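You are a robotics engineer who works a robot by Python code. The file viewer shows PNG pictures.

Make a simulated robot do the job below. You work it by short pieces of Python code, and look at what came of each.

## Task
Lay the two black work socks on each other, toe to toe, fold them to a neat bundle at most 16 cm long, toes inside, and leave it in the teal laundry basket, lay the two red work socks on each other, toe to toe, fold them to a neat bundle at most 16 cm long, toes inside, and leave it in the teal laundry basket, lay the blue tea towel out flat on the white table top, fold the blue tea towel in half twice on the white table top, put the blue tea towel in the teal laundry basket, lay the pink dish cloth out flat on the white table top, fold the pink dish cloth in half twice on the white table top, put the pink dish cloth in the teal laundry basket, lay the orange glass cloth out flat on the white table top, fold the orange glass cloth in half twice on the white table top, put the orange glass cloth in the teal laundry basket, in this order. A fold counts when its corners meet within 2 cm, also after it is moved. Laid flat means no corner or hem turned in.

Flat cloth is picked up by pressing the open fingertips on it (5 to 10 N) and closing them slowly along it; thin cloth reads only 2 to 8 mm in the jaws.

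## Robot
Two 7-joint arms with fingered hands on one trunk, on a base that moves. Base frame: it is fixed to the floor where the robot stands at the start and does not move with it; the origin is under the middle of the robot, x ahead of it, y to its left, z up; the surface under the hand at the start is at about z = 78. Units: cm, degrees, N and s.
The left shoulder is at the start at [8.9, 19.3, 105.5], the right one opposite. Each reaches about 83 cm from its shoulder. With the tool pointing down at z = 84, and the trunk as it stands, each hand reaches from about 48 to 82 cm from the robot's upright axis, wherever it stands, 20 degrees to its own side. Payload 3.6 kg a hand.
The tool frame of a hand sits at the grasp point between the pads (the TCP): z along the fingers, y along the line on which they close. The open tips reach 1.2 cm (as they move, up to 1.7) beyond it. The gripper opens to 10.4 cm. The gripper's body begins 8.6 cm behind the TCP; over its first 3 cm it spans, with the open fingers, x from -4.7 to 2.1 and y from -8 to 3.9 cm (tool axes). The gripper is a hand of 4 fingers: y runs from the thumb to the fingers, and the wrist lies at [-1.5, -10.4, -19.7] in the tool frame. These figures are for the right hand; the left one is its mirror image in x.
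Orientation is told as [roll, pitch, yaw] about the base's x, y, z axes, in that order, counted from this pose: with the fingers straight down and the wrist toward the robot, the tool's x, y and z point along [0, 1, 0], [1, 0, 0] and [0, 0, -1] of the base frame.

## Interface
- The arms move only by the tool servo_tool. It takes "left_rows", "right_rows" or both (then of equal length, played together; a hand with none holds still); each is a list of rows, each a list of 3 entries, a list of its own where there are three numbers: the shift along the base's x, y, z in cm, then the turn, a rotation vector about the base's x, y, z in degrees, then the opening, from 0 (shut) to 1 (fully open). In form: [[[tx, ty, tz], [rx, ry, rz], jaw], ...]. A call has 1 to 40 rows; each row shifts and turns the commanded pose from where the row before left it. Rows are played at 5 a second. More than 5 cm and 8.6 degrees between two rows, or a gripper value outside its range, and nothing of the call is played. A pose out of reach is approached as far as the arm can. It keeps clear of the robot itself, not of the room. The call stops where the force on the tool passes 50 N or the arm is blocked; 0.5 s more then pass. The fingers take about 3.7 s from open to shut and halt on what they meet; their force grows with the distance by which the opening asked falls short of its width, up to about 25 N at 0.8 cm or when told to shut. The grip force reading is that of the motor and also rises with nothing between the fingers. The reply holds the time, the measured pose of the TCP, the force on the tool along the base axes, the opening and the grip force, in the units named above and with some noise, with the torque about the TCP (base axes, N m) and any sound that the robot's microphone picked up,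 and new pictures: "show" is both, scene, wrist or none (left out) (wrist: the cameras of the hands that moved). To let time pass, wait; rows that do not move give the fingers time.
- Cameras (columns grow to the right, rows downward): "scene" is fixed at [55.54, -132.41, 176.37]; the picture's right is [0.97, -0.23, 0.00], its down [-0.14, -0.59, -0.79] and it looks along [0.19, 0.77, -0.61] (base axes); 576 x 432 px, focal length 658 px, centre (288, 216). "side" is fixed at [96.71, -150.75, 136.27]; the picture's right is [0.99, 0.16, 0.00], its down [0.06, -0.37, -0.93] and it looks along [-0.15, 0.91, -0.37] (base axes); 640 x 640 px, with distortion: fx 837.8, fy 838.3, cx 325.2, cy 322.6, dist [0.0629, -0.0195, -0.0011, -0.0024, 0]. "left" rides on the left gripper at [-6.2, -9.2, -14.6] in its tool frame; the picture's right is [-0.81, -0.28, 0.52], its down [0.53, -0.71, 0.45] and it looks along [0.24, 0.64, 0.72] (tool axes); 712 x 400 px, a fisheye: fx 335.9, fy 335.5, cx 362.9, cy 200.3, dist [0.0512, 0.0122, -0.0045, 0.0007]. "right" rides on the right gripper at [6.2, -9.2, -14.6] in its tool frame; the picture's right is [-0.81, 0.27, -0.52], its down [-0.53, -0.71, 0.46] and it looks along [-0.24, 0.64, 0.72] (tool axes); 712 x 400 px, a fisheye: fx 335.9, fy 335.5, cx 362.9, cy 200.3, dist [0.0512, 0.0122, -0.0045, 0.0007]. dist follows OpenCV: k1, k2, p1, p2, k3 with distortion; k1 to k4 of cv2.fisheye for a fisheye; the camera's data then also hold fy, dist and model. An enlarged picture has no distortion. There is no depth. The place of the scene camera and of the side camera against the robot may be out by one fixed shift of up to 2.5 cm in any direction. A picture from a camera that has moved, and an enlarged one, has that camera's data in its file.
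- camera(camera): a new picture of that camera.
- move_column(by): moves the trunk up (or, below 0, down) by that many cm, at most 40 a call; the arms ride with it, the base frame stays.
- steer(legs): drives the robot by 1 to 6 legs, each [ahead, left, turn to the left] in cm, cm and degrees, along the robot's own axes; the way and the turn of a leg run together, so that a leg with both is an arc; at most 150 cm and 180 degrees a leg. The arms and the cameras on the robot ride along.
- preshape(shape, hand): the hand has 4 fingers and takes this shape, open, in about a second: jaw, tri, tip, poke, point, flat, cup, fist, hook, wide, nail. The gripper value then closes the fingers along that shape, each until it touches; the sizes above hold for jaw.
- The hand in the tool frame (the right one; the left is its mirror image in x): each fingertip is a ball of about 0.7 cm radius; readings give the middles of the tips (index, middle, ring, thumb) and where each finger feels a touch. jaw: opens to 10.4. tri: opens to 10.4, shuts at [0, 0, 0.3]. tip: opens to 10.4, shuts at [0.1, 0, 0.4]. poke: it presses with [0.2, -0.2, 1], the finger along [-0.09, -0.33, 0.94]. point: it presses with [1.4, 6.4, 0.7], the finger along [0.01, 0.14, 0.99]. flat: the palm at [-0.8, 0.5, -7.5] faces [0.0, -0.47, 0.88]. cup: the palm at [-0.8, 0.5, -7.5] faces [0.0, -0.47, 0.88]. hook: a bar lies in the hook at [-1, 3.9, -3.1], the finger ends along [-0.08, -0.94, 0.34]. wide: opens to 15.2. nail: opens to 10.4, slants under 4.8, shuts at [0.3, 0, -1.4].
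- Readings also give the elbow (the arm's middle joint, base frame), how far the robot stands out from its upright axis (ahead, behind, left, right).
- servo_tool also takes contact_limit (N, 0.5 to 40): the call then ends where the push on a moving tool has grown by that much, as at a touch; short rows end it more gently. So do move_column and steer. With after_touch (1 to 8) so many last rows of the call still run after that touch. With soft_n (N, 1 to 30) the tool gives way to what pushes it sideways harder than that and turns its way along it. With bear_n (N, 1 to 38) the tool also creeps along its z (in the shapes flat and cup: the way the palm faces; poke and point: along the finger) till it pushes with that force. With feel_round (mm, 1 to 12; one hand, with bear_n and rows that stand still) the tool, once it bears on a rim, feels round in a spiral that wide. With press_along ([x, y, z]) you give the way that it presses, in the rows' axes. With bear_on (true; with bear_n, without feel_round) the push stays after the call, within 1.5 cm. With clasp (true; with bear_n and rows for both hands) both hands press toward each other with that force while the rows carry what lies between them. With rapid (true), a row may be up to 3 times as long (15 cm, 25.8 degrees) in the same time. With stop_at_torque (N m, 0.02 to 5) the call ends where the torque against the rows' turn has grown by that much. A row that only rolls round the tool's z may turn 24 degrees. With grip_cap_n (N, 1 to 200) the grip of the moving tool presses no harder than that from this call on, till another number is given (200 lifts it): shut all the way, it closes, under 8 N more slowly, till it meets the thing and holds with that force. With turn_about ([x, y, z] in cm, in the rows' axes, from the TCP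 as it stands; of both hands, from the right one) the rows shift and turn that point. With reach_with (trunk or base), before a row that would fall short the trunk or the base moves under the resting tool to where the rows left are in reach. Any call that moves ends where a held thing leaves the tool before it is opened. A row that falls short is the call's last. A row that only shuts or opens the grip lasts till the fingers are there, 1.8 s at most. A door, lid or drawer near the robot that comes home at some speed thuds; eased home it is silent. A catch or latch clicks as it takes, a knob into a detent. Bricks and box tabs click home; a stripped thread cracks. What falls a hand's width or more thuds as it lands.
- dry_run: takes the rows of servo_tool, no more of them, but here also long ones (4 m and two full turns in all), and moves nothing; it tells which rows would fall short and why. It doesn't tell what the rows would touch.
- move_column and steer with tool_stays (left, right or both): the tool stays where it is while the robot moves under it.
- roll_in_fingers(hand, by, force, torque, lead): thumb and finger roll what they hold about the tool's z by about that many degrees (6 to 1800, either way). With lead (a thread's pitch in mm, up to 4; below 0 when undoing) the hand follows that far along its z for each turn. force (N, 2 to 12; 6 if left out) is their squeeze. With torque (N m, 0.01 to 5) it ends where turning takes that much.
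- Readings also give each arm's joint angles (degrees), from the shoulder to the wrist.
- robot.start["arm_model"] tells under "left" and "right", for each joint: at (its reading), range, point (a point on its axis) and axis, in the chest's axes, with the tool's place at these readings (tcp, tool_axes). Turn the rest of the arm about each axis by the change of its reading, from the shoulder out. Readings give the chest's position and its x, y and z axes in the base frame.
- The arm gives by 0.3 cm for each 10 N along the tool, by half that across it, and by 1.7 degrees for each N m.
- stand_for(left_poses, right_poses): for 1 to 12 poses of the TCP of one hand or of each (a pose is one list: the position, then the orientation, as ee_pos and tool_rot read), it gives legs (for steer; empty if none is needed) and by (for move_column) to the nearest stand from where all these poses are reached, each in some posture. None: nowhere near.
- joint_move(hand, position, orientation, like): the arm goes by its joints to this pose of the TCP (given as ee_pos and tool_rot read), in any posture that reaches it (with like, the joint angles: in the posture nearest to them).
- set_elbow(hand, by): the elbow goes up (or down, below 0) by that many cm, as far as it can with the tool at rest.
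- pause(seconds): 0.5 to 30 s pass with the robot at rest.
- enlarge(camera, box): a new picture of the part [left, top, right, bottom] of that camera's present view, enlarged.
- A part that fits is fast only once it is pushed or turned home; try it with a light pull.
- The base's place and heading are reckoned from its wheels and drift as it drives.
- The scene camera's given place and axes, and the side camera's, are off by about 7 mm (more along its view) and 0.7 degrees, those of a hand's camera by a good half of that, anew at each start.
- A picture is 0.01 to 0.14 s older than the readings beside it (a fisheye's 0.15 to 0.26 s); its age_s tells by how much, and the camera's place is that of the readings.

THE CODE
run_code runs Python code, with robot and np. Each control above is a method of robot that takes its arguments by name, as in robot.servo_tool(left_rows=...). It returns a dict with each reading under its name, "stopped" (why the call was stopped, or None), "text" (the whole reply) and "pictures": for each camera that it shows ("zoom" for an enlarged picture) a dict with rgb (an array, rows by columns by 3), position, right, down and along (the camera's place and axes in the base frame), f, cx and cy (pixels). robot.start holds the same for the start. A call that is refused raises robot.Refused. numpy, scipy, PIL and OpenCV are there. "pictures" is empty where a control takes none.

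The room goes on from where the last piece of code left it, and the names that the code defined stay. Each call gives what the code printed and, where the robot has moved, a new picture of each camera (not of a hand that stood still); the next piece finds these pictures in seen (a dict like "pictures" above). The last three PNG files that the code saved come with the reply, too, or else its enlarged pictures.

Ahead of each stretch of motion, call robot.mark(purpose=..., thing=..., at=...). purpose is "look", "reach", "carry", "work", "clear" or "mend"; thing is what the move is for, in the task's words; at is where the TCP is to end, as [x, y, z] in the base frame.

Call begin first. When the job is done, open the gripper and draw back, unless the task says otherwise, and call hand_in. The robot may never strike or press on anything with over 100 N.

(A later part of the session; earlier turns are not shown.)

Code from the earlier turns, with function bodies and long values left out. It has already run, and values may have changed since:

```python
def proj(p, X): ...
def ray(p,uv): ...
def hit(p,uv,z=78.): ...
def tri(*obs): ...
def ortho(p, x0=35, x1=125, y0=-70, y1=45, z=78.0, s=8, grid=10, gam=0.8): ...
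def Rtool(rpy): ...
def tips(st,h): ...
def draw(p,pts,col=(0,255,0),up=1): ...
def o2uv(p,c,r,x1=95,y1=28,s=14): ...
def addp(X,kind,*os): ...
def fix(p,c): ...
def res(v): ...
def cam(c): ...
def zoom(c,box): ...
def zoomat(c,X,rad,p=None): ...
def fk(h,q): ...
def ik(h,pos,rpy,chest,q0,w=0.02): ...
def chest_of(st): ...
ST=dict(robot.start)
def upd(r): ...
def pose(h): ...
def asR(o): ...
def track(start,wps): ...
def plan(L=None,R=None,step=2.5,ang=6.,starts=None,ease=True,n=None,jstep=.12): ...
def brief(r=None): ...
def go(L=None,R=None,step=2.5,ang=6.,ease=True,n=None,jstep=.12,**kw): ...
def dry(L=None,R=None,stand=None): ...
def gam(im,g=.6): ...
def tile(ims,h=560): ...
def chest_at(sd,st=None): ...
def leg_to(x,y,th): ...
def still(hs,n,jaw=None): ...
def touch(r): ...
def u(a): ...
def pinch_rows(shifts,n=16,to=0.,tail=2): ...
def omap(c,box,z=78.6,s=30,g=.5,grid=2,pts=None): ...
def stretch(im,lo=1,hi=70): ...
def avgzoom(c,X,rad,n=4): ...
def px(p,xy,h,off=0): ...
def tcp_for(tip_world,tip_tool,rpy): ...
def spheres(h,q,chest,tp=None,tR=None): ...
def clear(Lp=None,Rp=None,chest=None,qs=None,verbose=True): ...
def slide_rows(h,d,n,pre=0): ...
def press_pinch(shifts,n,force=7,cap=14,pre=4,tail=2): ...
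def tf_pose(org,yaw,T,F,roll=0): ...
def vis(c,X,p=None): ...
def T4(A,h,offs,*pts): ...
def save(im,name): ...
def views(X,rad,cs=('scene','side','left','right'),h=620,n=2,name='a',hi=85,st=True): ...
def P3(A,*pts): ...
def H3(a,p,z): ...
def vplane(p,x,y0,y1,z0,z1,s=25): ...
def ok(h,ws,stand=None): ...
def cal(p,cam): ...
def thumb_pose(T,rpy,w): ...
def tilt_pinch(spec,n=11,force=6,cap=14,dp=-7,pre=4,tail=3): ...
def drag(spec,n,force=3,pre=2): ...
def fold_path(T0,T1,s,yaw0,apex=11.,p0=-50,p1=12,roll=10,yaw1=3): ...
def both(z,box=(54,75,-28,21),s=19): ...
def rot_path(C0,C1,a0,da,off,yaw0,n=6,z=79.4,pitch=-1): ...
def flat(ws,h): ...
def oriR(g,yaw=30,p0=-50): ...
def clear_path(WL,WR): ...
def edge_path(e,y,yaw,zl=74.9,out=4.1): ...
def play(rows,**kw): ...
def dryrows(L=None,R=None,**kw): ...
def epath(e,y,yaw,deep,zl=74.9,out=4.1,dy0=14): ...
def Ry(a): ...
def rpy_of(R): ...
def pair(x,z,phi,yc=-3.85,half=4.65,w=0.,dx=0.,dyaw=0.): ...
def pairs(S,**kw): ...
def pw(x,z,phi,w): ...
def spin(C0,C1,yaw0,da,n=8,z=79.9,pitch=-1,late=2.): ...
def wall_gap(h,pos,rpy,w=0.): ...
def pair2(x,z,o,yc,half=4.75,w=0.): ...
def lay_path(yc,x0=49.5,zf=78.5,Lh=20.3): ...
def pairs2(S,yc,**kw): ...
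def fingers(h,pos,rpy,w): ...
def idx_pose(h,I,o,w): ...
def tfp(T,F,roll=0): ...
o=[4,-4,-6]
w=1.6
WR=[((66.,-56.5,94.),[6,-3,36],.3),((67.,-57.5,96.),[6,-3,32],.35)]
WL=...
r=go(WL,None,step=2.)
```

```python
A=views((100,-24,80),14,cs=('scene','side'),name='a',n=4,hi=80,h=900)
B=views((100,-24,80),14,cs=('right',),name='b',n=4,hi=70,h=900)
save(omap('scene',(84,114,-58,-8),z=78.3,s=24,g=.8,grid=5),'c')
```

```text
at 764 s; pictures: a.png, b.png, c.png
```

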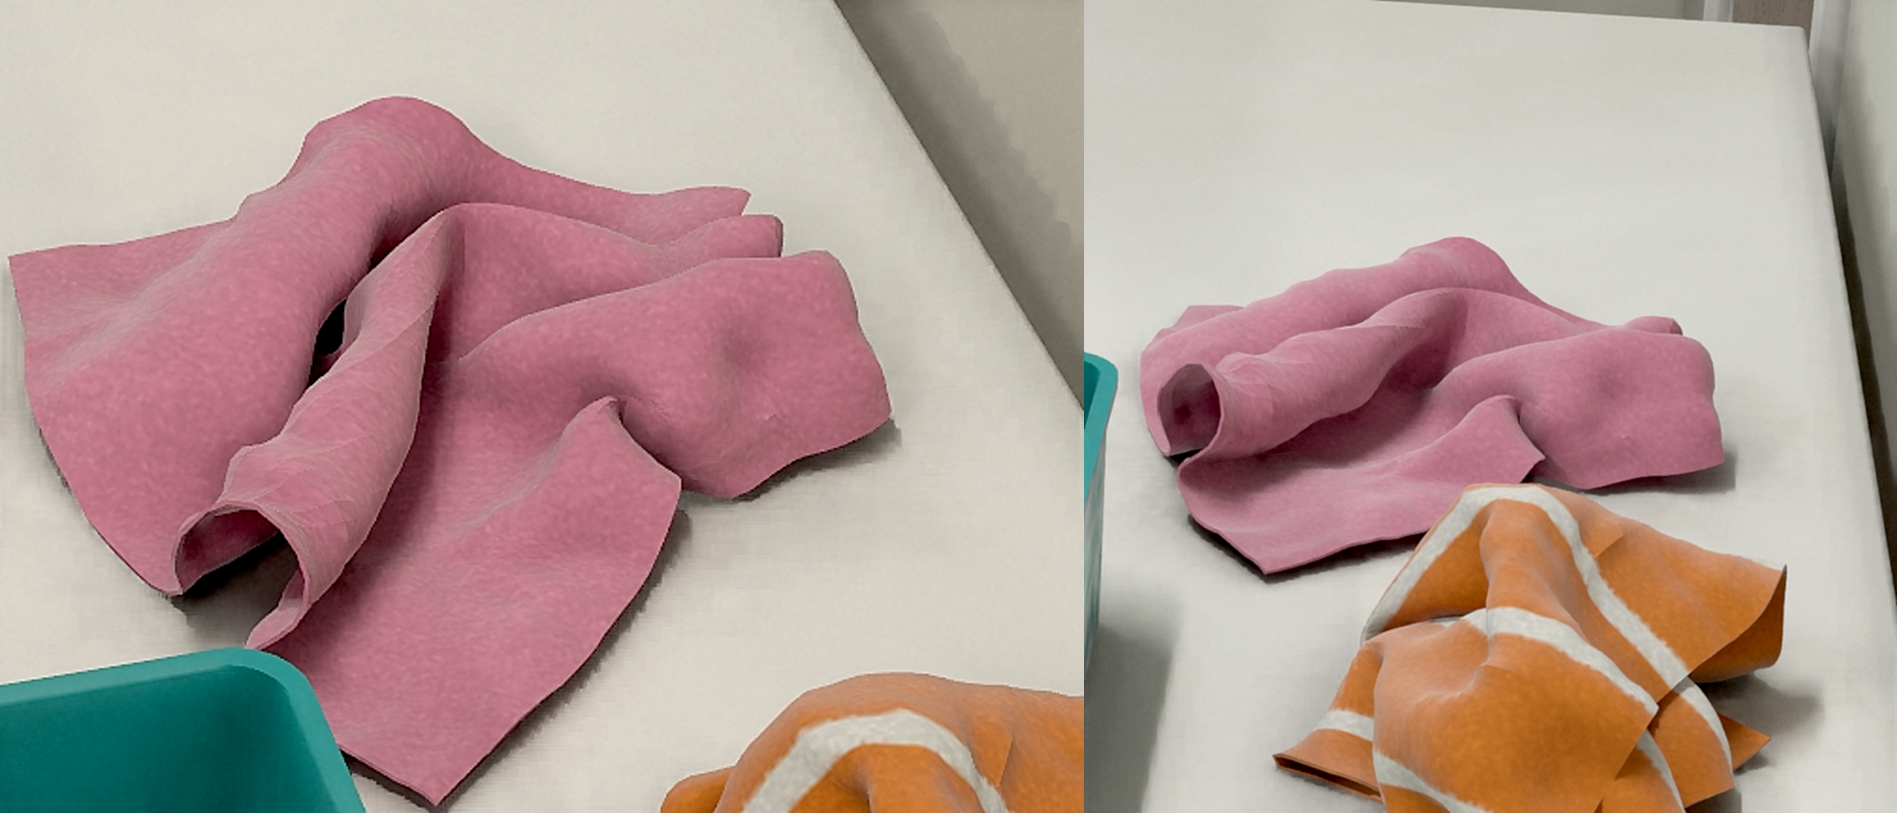

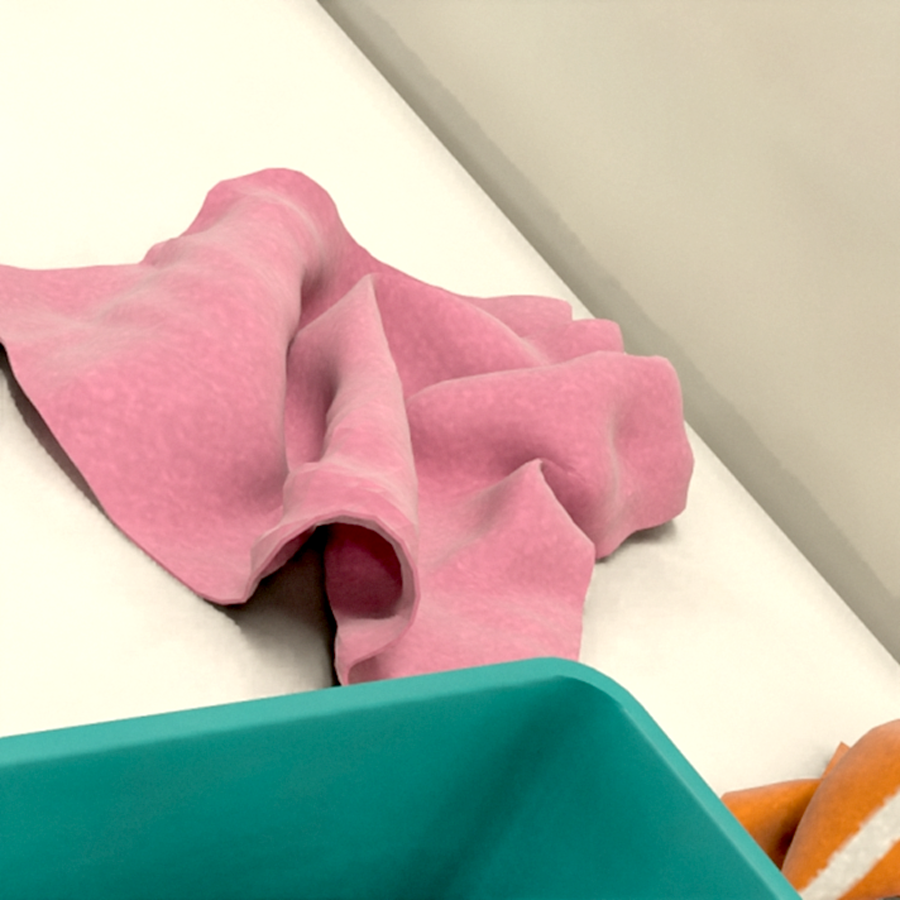

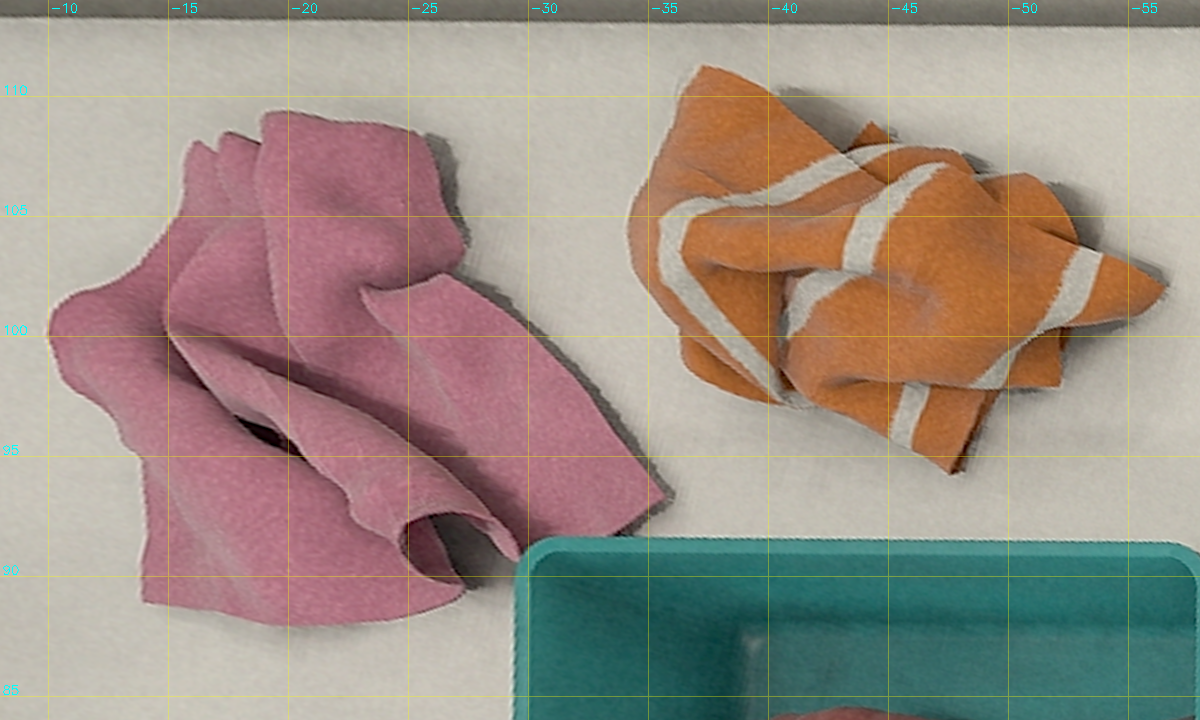

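```python
print('A',P3(A,(9,257),None) if 0 else H3(A[0],(9,257),78.3),'B',P3(A,(438,805),(1267,573)),'C',P3(A,(890,415),(1724,463)),'loop top',P3(A,(240,508),(1205,363)))
oL=[0,-3,-15]; oR=[0,-3,12]
for st in ((19,-17,0),(21,-17,0)):
    print(st,ok('left',[((85,-14,90),oL),((91,-16,79.3),oL),((91,-3,79.3),oL)],stand=st)[1][:160],'|',ok('right',[((88,-33,92),oR),((94.3,-32.6,79.3),oR),((92,-29,79.3),oR)],stand=st)[1][:160])
print(wall_gap('right',(94.3,-32.6,79.3),oR),wall_gap('right',(88,-29,79.3),oR))
```

```text
A [ 88.92 -13.94  78.3 ] B (array([ 93.28, -35.79,  78.29]), [0.01, 0.01]) C (array([108.2 , -25.94,  78.79]), [0.02, 0.02]) loop top (array([ 90.48, -29.19,  82.53]), [0.14, 0.14])
(19, -17, 0) every row is in reach
left fingertips at the last pose, as now bent (base frame): [[85.0, -21.8, 79.1], [85.5, -20.2, 79.0], [86.0, -18.7, 79.5], [77.9, -18.9,  | every row is in reach
right fingertips at the last pose, as now bent (base frame): [[83.7, -45.1, 79.1], [83.9, -46.8, 79.1], [84.3, -48.5, 79.4], [78.7, -46.5,
(21, -17, 0) every row is in reach
left fingertips at the last pose, as now bent (base frame): [[83.0, -21.7, 79.1], [83.5, -20.1, 79.0], [84.0, -18.6, 79.5], [75.9, -18.8,  | every row is in reach
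right fingertips at the last pose, as now bent (base frame): [[81.7, -45.0, 79.1], [81.9, -46.7, 79.1], [82.3, -48.4, 79.4], [76.7, -46.4,
(2.0, 'palm', 'x1') (3.8, 'palm', 'y1')
at 764 s; pictures: scene, side
```

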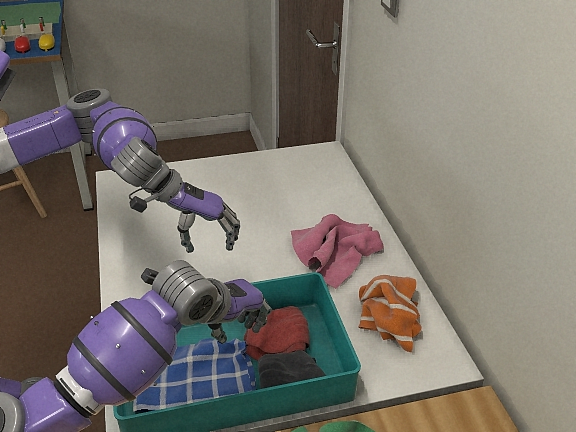

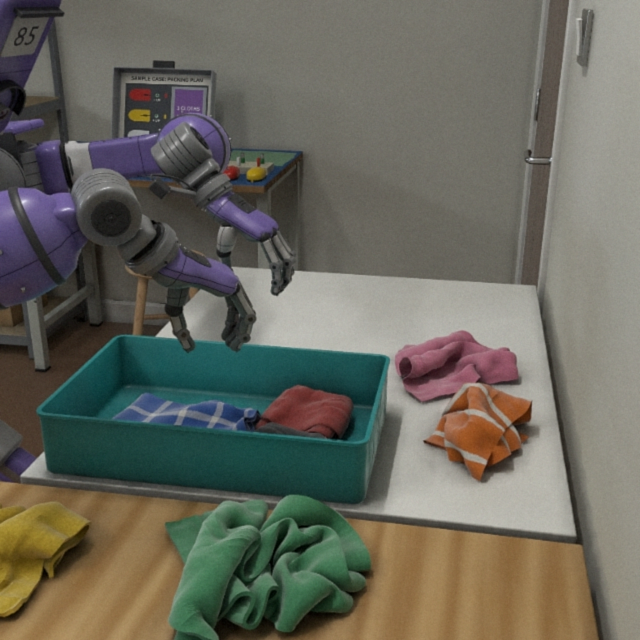

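```python
robot.mark(purpose='reach',thing='pink dish cloth',at=[91,-16,79.3])
r=upd(robot.steer(legs=[leg_to(18.5,-17,0)])); brief(); print(ST['robot x, y, heading'])
oL=[0,-3,-18]; oR=[0,-3,12]
WL=[((85,-15,92),oL,.25),((90.6,-15.8,85.5),oL,0.)]; WR=[((88,-34,94),oR,.15),((94.2,-32.4,86.),oR,0.)]
clear_path(WL+[((91,-16,79.3),oL)],WR+[((94.3,-32.6,79.3),oR)]); print(dryrows(WL,WR,step=2.5,jstep=.06))
```

```text
t=765.6 stopped=None
 L pos[76.4, -17.91, 95.01] rot[-0.3, -3.8, -7.2] F[-0.1, -0.2, -0.2] w=6.16 gf=0.0 elbow[56.7, 12.6, 109.6]
 R pos[77.47, -41.32, 95.99] rot[6.2, -3.2, 34.8] F[-0.2, -0.2, 0.2] w=3.49 gf=0.0 elbow[45.3, -61.9, 104.9]
[18.45, -17.1, -0.4]
(6.8, 'cam', 'cam') (4.7, 'cam', 'cam') (4.6, 'cam', 'cam') 
N=12 every row is in reach
at 766 s; pictures: scene, right, left, side
```

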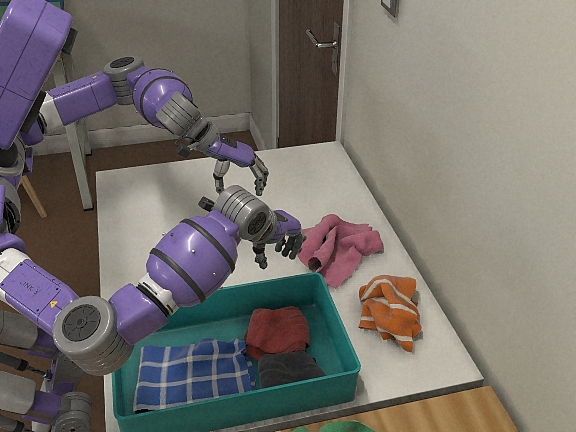

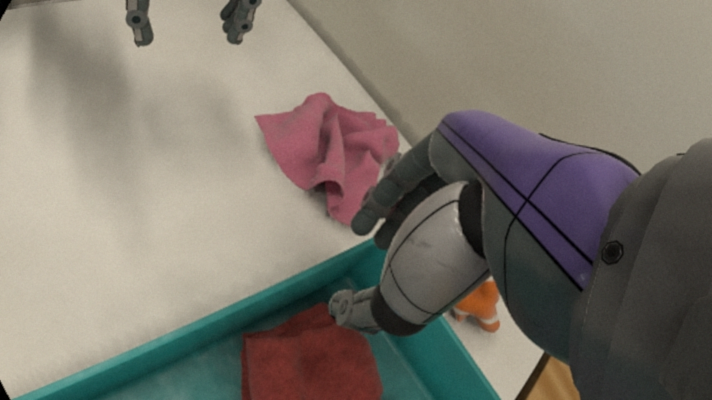

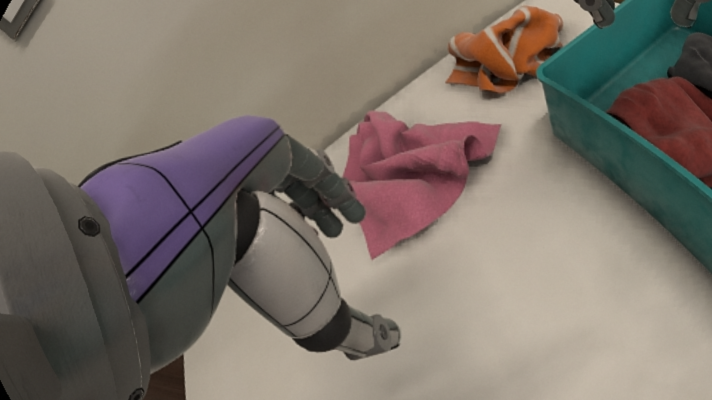

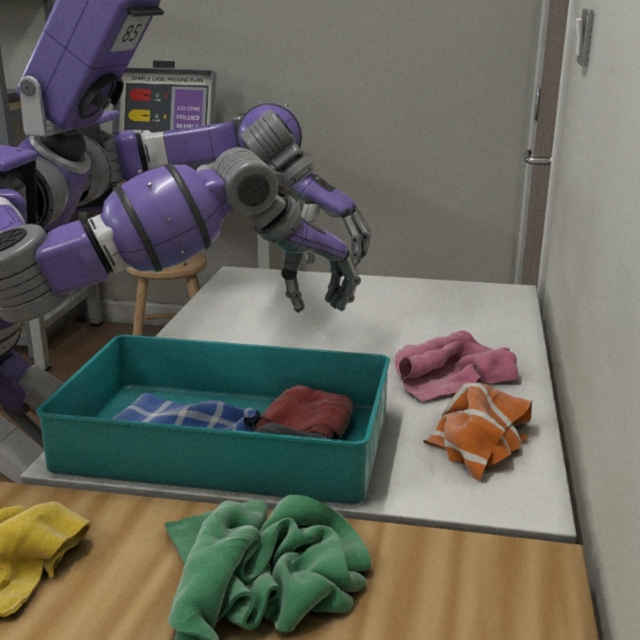

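```python
pl=cam('left'); pr=cam('right')
print('A',tri((pl,(371,259)),(pr,(254,117))),hit(pl,(371,259),78.4).round(2),hit(pr,(254,117),78.4).round(2),'B',hit(pl,(501,125),78.3).round(2))
A=views((102,-45,80),11,cs=('scene','side','left'),name='a',n=4,hi=80,h=700)
save(both(78.3,box=(84,114,-42,-8),s=24),'c')
```

```text
A (array([ 88.72, -13.73,  78.16]), [0.22, 0.22]) [ 88.8  -13.73  78.4 ] [ 88.29 -14.09  78.4 ] B [ 92.9  -35.95  78.3 ]
at 766 s; pictures: a.png, c.png
```

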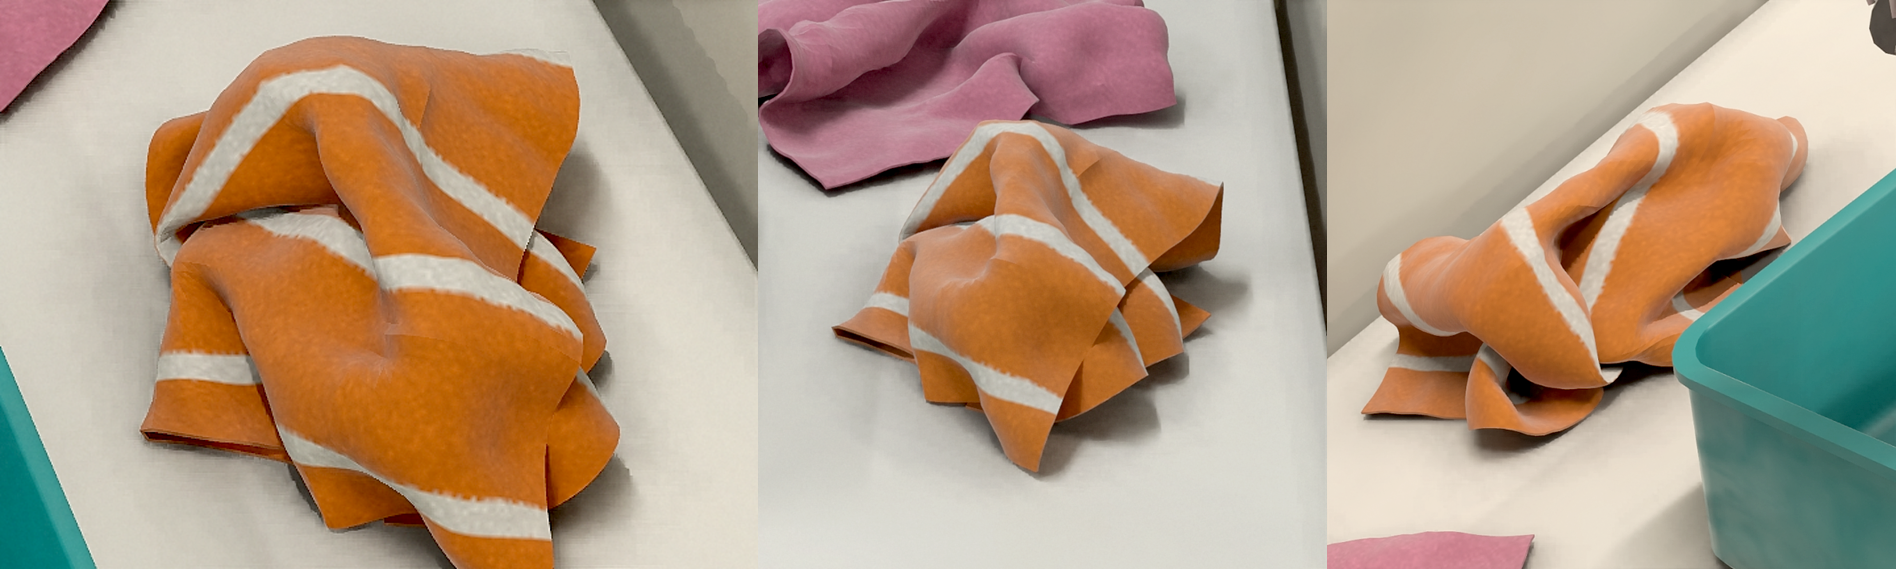

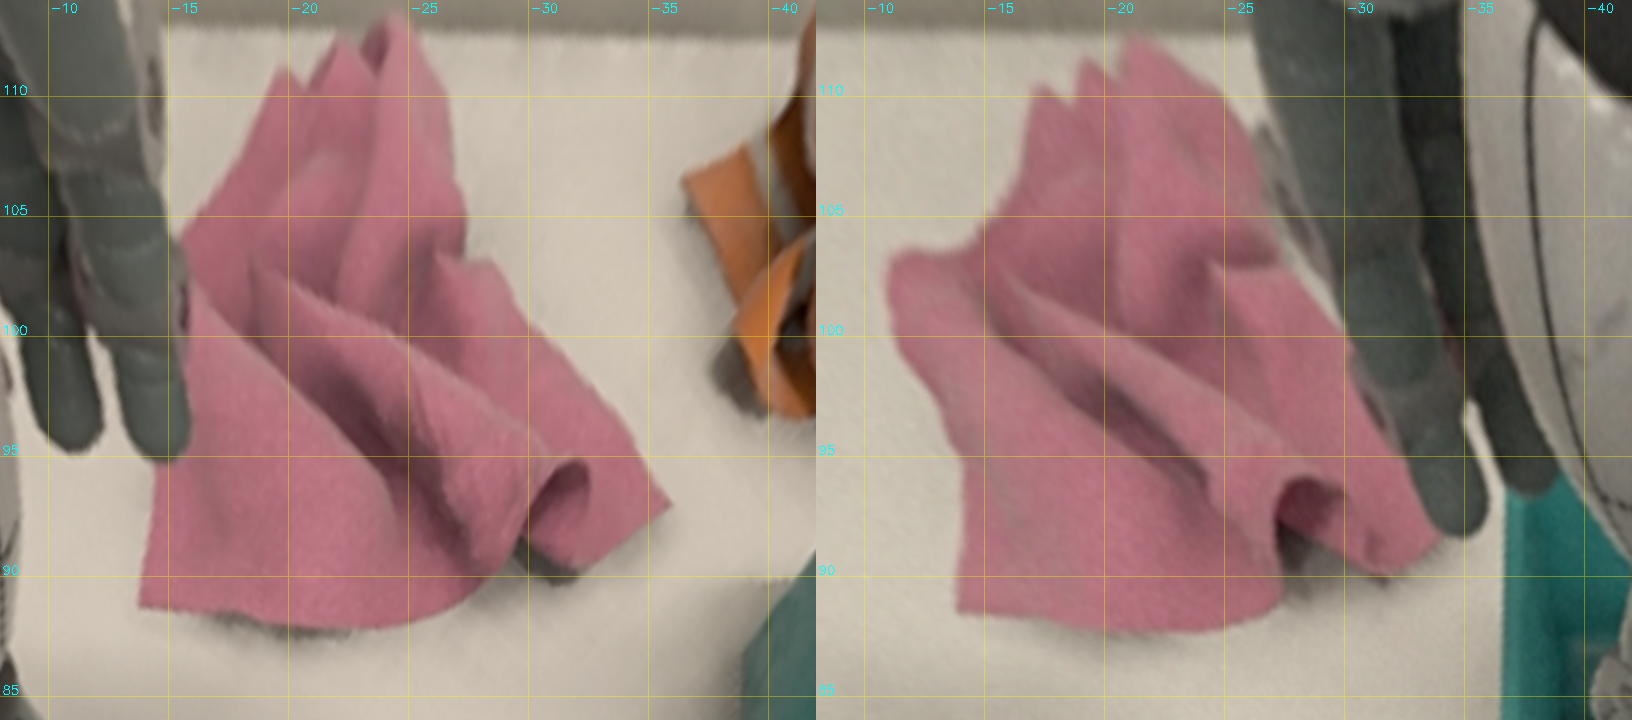

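```python
oL=[0,-2,-18]; oR=[0,-2,12]
WL=[((85,-15,92),oL,.25),((90.3,-15.8,85.5),oL,0.),((90.7,-15.9,79.75),oL,0.)]; WR=[((88,-34,94),oR,.15),((93.7,-33.1,86.5),oR,0.),((93.9,-33.2,79.75),oR,0.)]
print([wall_gap('right',p[0],p[1],0) for p in WR])
r=go(WL[:2],WR[:2],step=2.5,jstep=.06)
r=go(WL[2:],WR[2:],step=1.5)
r=play(still(['left','right'],4),bear_n=2.5); brief(); [print(h,tips(ST,h).round(2).tolist()) for h in ('left','right')]
save(both(78.3,box=(84,114,-42,-8),s=24),'c')
```

```text
[(6.4, 'ringtip', 'y1'), (4.8, 'thumbip', 'y1'), (1.8, 'palm', 'x1')]
t=768.6 stopped=None
 L pos[90.38, -15.66, 85.49] rot[0.0, -1.9, -18.1] F[-0.1, 0.2, -0.2] w=0.0 gf=2.9 elbow[58.2, 7.8, 103.7]
 R pos[93.7, -32.96, 86.48] rot[0.1, -2.2, 12.2] F[0.0, -0.3, 1.2] w=0.0 gf=9.5 elbow[56.4, -47.6, 102.9]
t=770.6 stopped=None
 L pos[90.63, -15.88, 79.72] rot[0.0, -1.8, -18.1] F[-0.2, 0.0, -0.2] w=0.0 gf=2.9 elbow[58.0, 7.0, 101.1]
 R pos[93.94, -33.22, 79.72] rot[-0.3, -1.9, 11.7] F[-0.2, -0.2, 0.7] w=0.0 gf=2.9 elbow[56.3, -46.9, 100.0]
t=772.0 stopped=None
 L pos[90.64, -15.89, 79.33] rot[0.0, -1.9, -18.1] F[-0.1, 0.1, -0.2] w=0.0 gf=8.0 elbow[58.0, 7.0, 100.9]
 R pos[93.95, -33.23, 79.49] rot[-0.3, -1.9, 11.7] F[0.2, -0.2, 0.4] w=0.0 gf=3.4 elbow[56.2, -46.9, 99.9]
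left [[90.95, -16.63, 78.9], [91.16, -14.9, 78.93], [91.73, -13.45, 79.23], [90.23, -15.69, 79.05]]
right [[93.91, -32.49, 79.06], [94.35, -34.35, 79.2], [94.88, -35.95, 79.41], [93.22, -33.44, 79.26]]
at 773 s; pictures: scene, right, left, side, c.png
```

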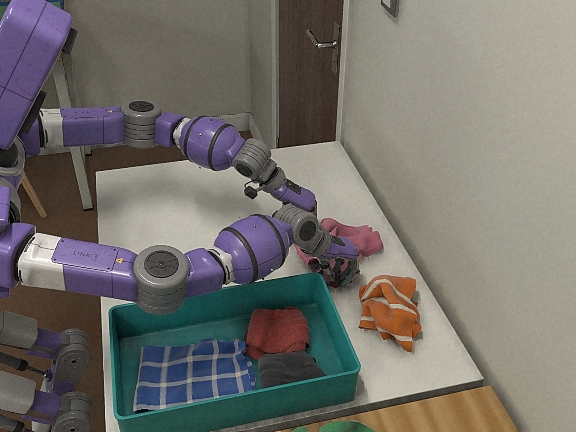

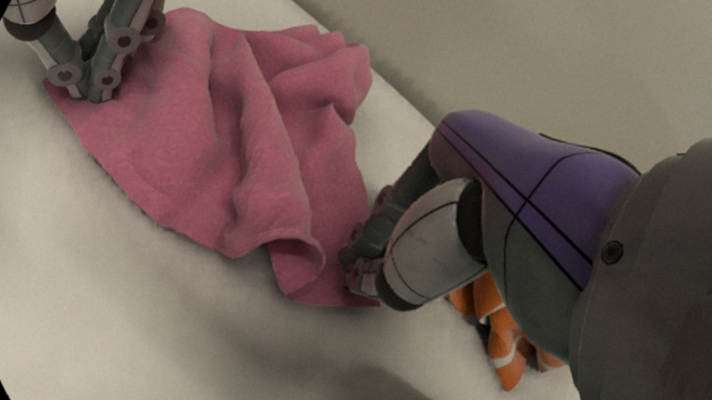

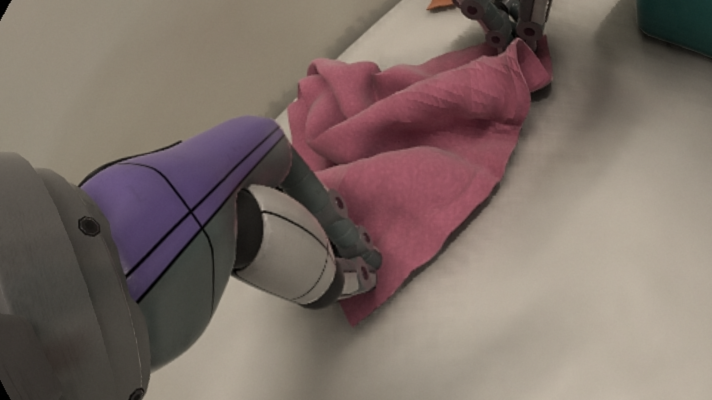

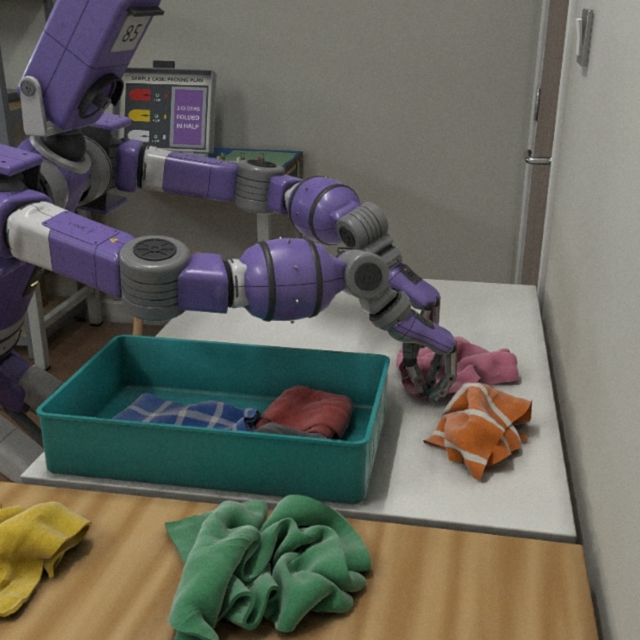

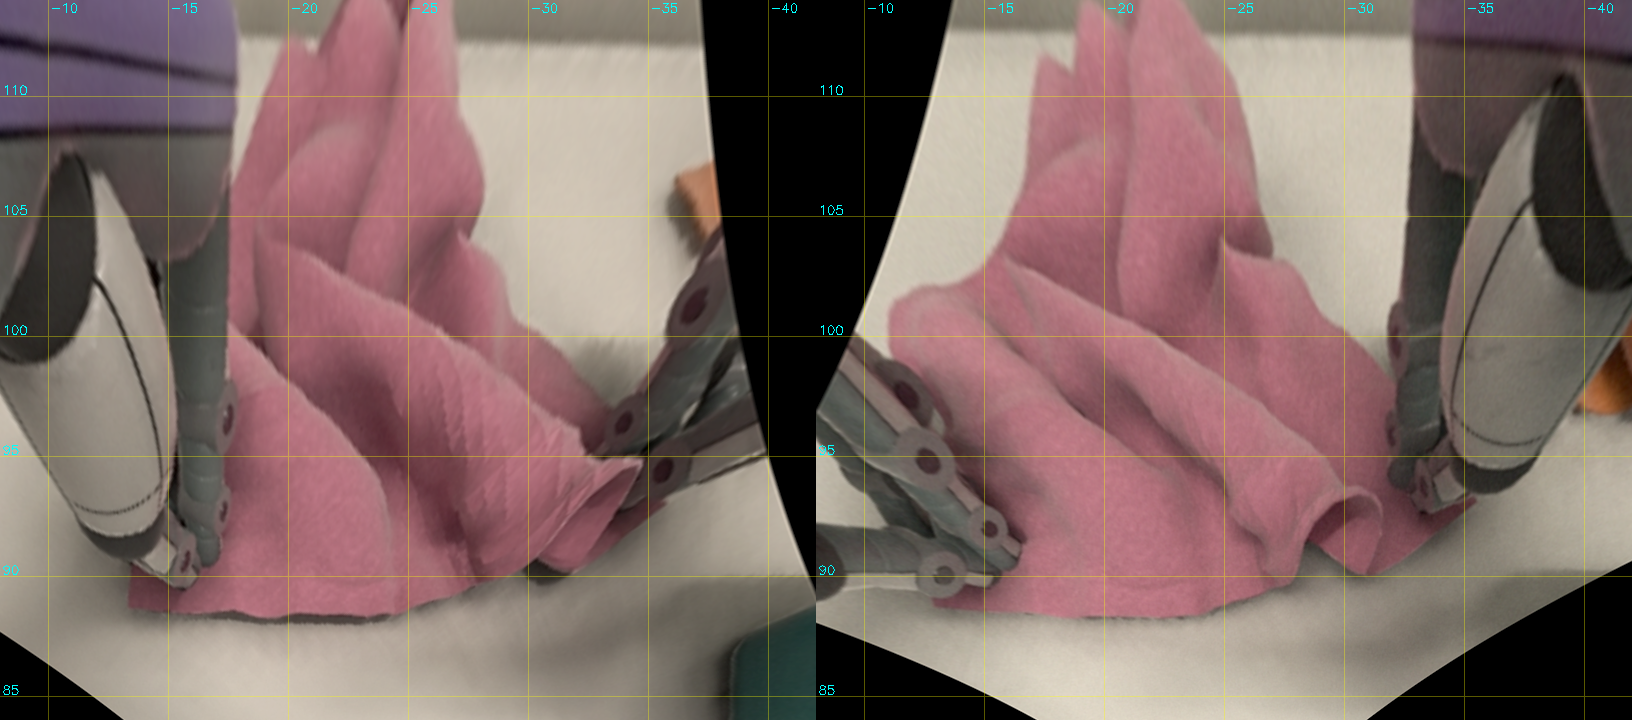

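```python
robot.mark(purpose='work',thing='pink dish cloth',at=[87,-3.5,79.1])
r=play(still(['left','right'],4),bear_n=3); brief()
r=drag({'left':(-3.5,12.5),'right':(-6,5)},14,force=3,pre=1)
save(both(78.3,box=(80,112,-36,4),s=20),'c')
```

```text
t=774.1 stopped=None
 L pos[90.7, -15.95, 79.24] rot[0.0, -1.9, -18.1] F[-0.8, 0.5, 3.4] w=0.0 gf=8.0 elbow[58.0, 6.79, 100.8]
 R pos[93.9, -33.2, 79.3] rot[-0.3, -1.9, 11.7] F[-0.5, -0.2, 3.6] w=0.0 gf=12.0 elbow[56.2, -46.8, 99.8]
t=777.6 stopped=None
 L pos[87.25, -3.54, 79.22] rot[-0.1, -2.0, -18.1] F[-0.1, -0.8, 4.8] w=0.0 gf=7.6 elbow[53.8, 18.3, 100.2]
 R pos[87.97, -28.2, 79.33] rot[-0.3, -1.7, 11.6] F[0.5, -0.6, 3.1] w=0.0 gf=12.1 elbow[54.8, -49.7, 99.0]
at 778 s; pictures: scene, right, left, side, c.png
```

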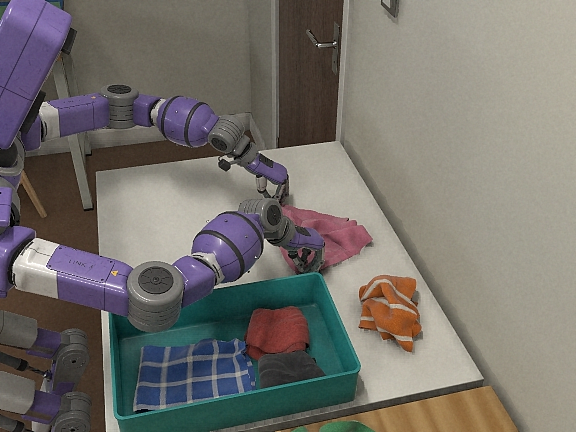

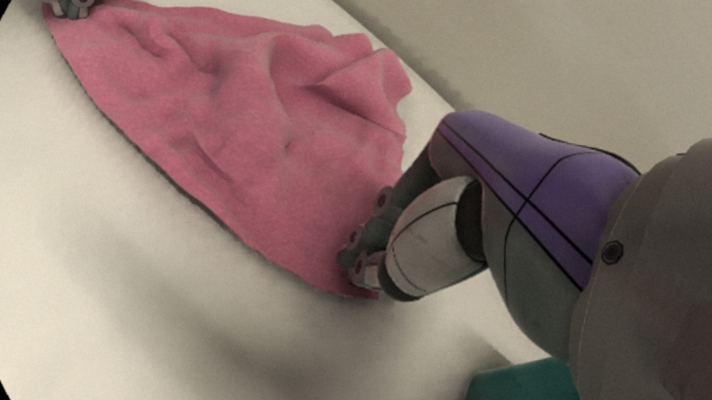

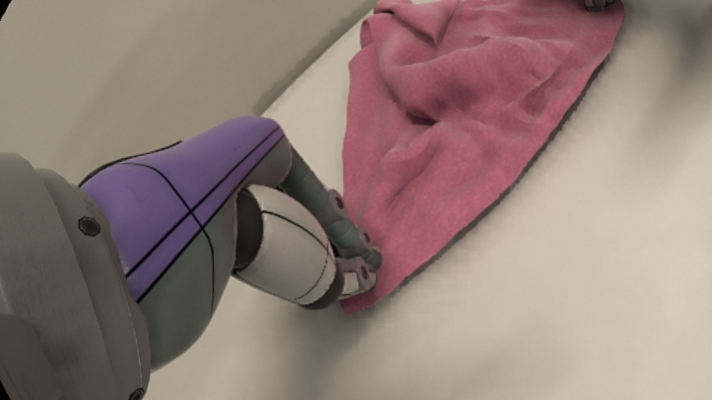

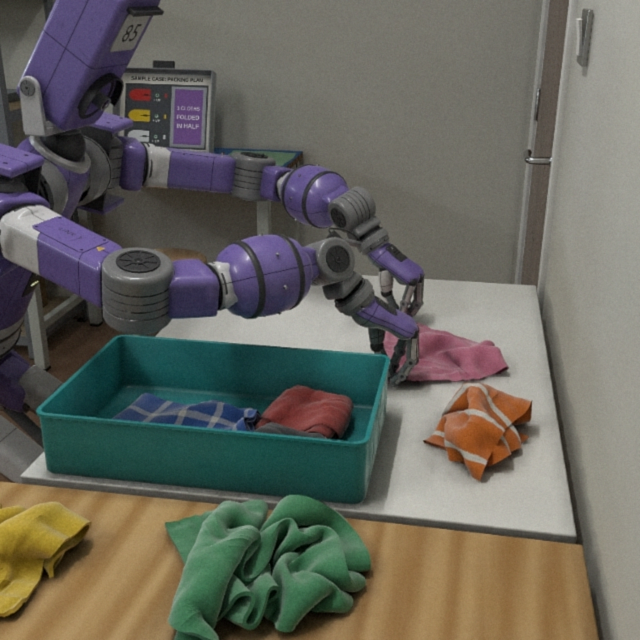

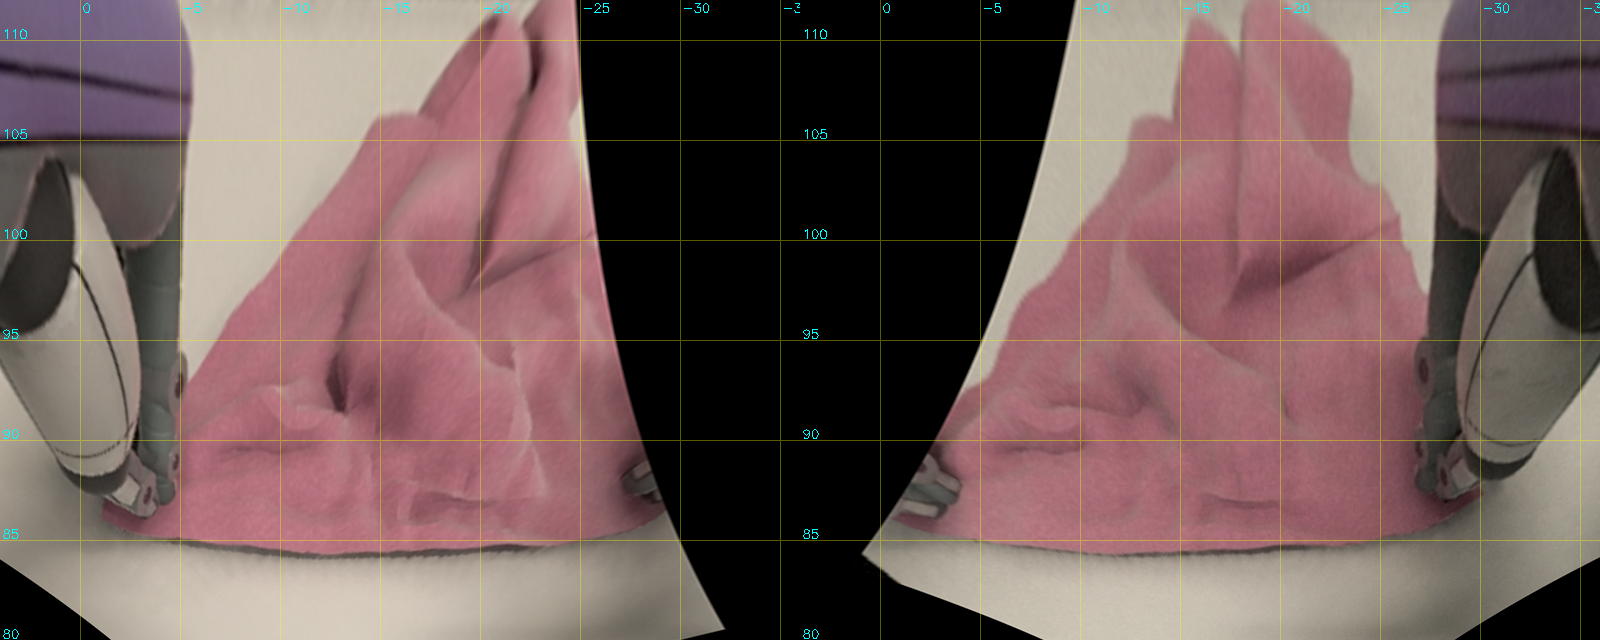

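```python
robot.mark(purpose='work',thing='pink dish cloth',at=[69,10,79.2])
r=upd(robot.steer(legs=[leg_to(0.3,-3.3,0)])); brief(); print(ST['robot x, y, heading']); touch(r)
save(both(78.3,box=(62,100,-22,18),s=20),'c')
A=views((80,-2,79),17,cs=('scene','side'),name='a',n=2,hi=80,h=800)
```

```text
t=779.7 stopped=None
 L pos[69.19, 10.37, 79.21] rot[-0.1, -1.9, -17.9] F[0.2, -0.6, 3.7] w=0.0 gf=7.8 elbow[35.7, 32.1, 100.2]
 R pos[70.05, -14.33, 79.33] rot[-0.2, -1.7, 11.8] F[0.1, 0.1, 2.1] w=0.0 gf=12.0 elbow[37.0, -36.0, 99.0]
[0.58, -3.12, -0.1]
   left_fingertips: [[-0.58, 0.25, 0.45], [1.01, 0.17, 0.26], [2.65, 0.0, 0.06], [0.04, -0.45, 0.23]]
   right_fingertips: [[0.6, 0.01, 0.25], [-1.11, 0.2, 0.43], [-2.83, -0.02, 0.0], [-0.17, -0.41, 0.32]]
at 780 s; pictures: scene, right, left, side, c.png, a.png
```

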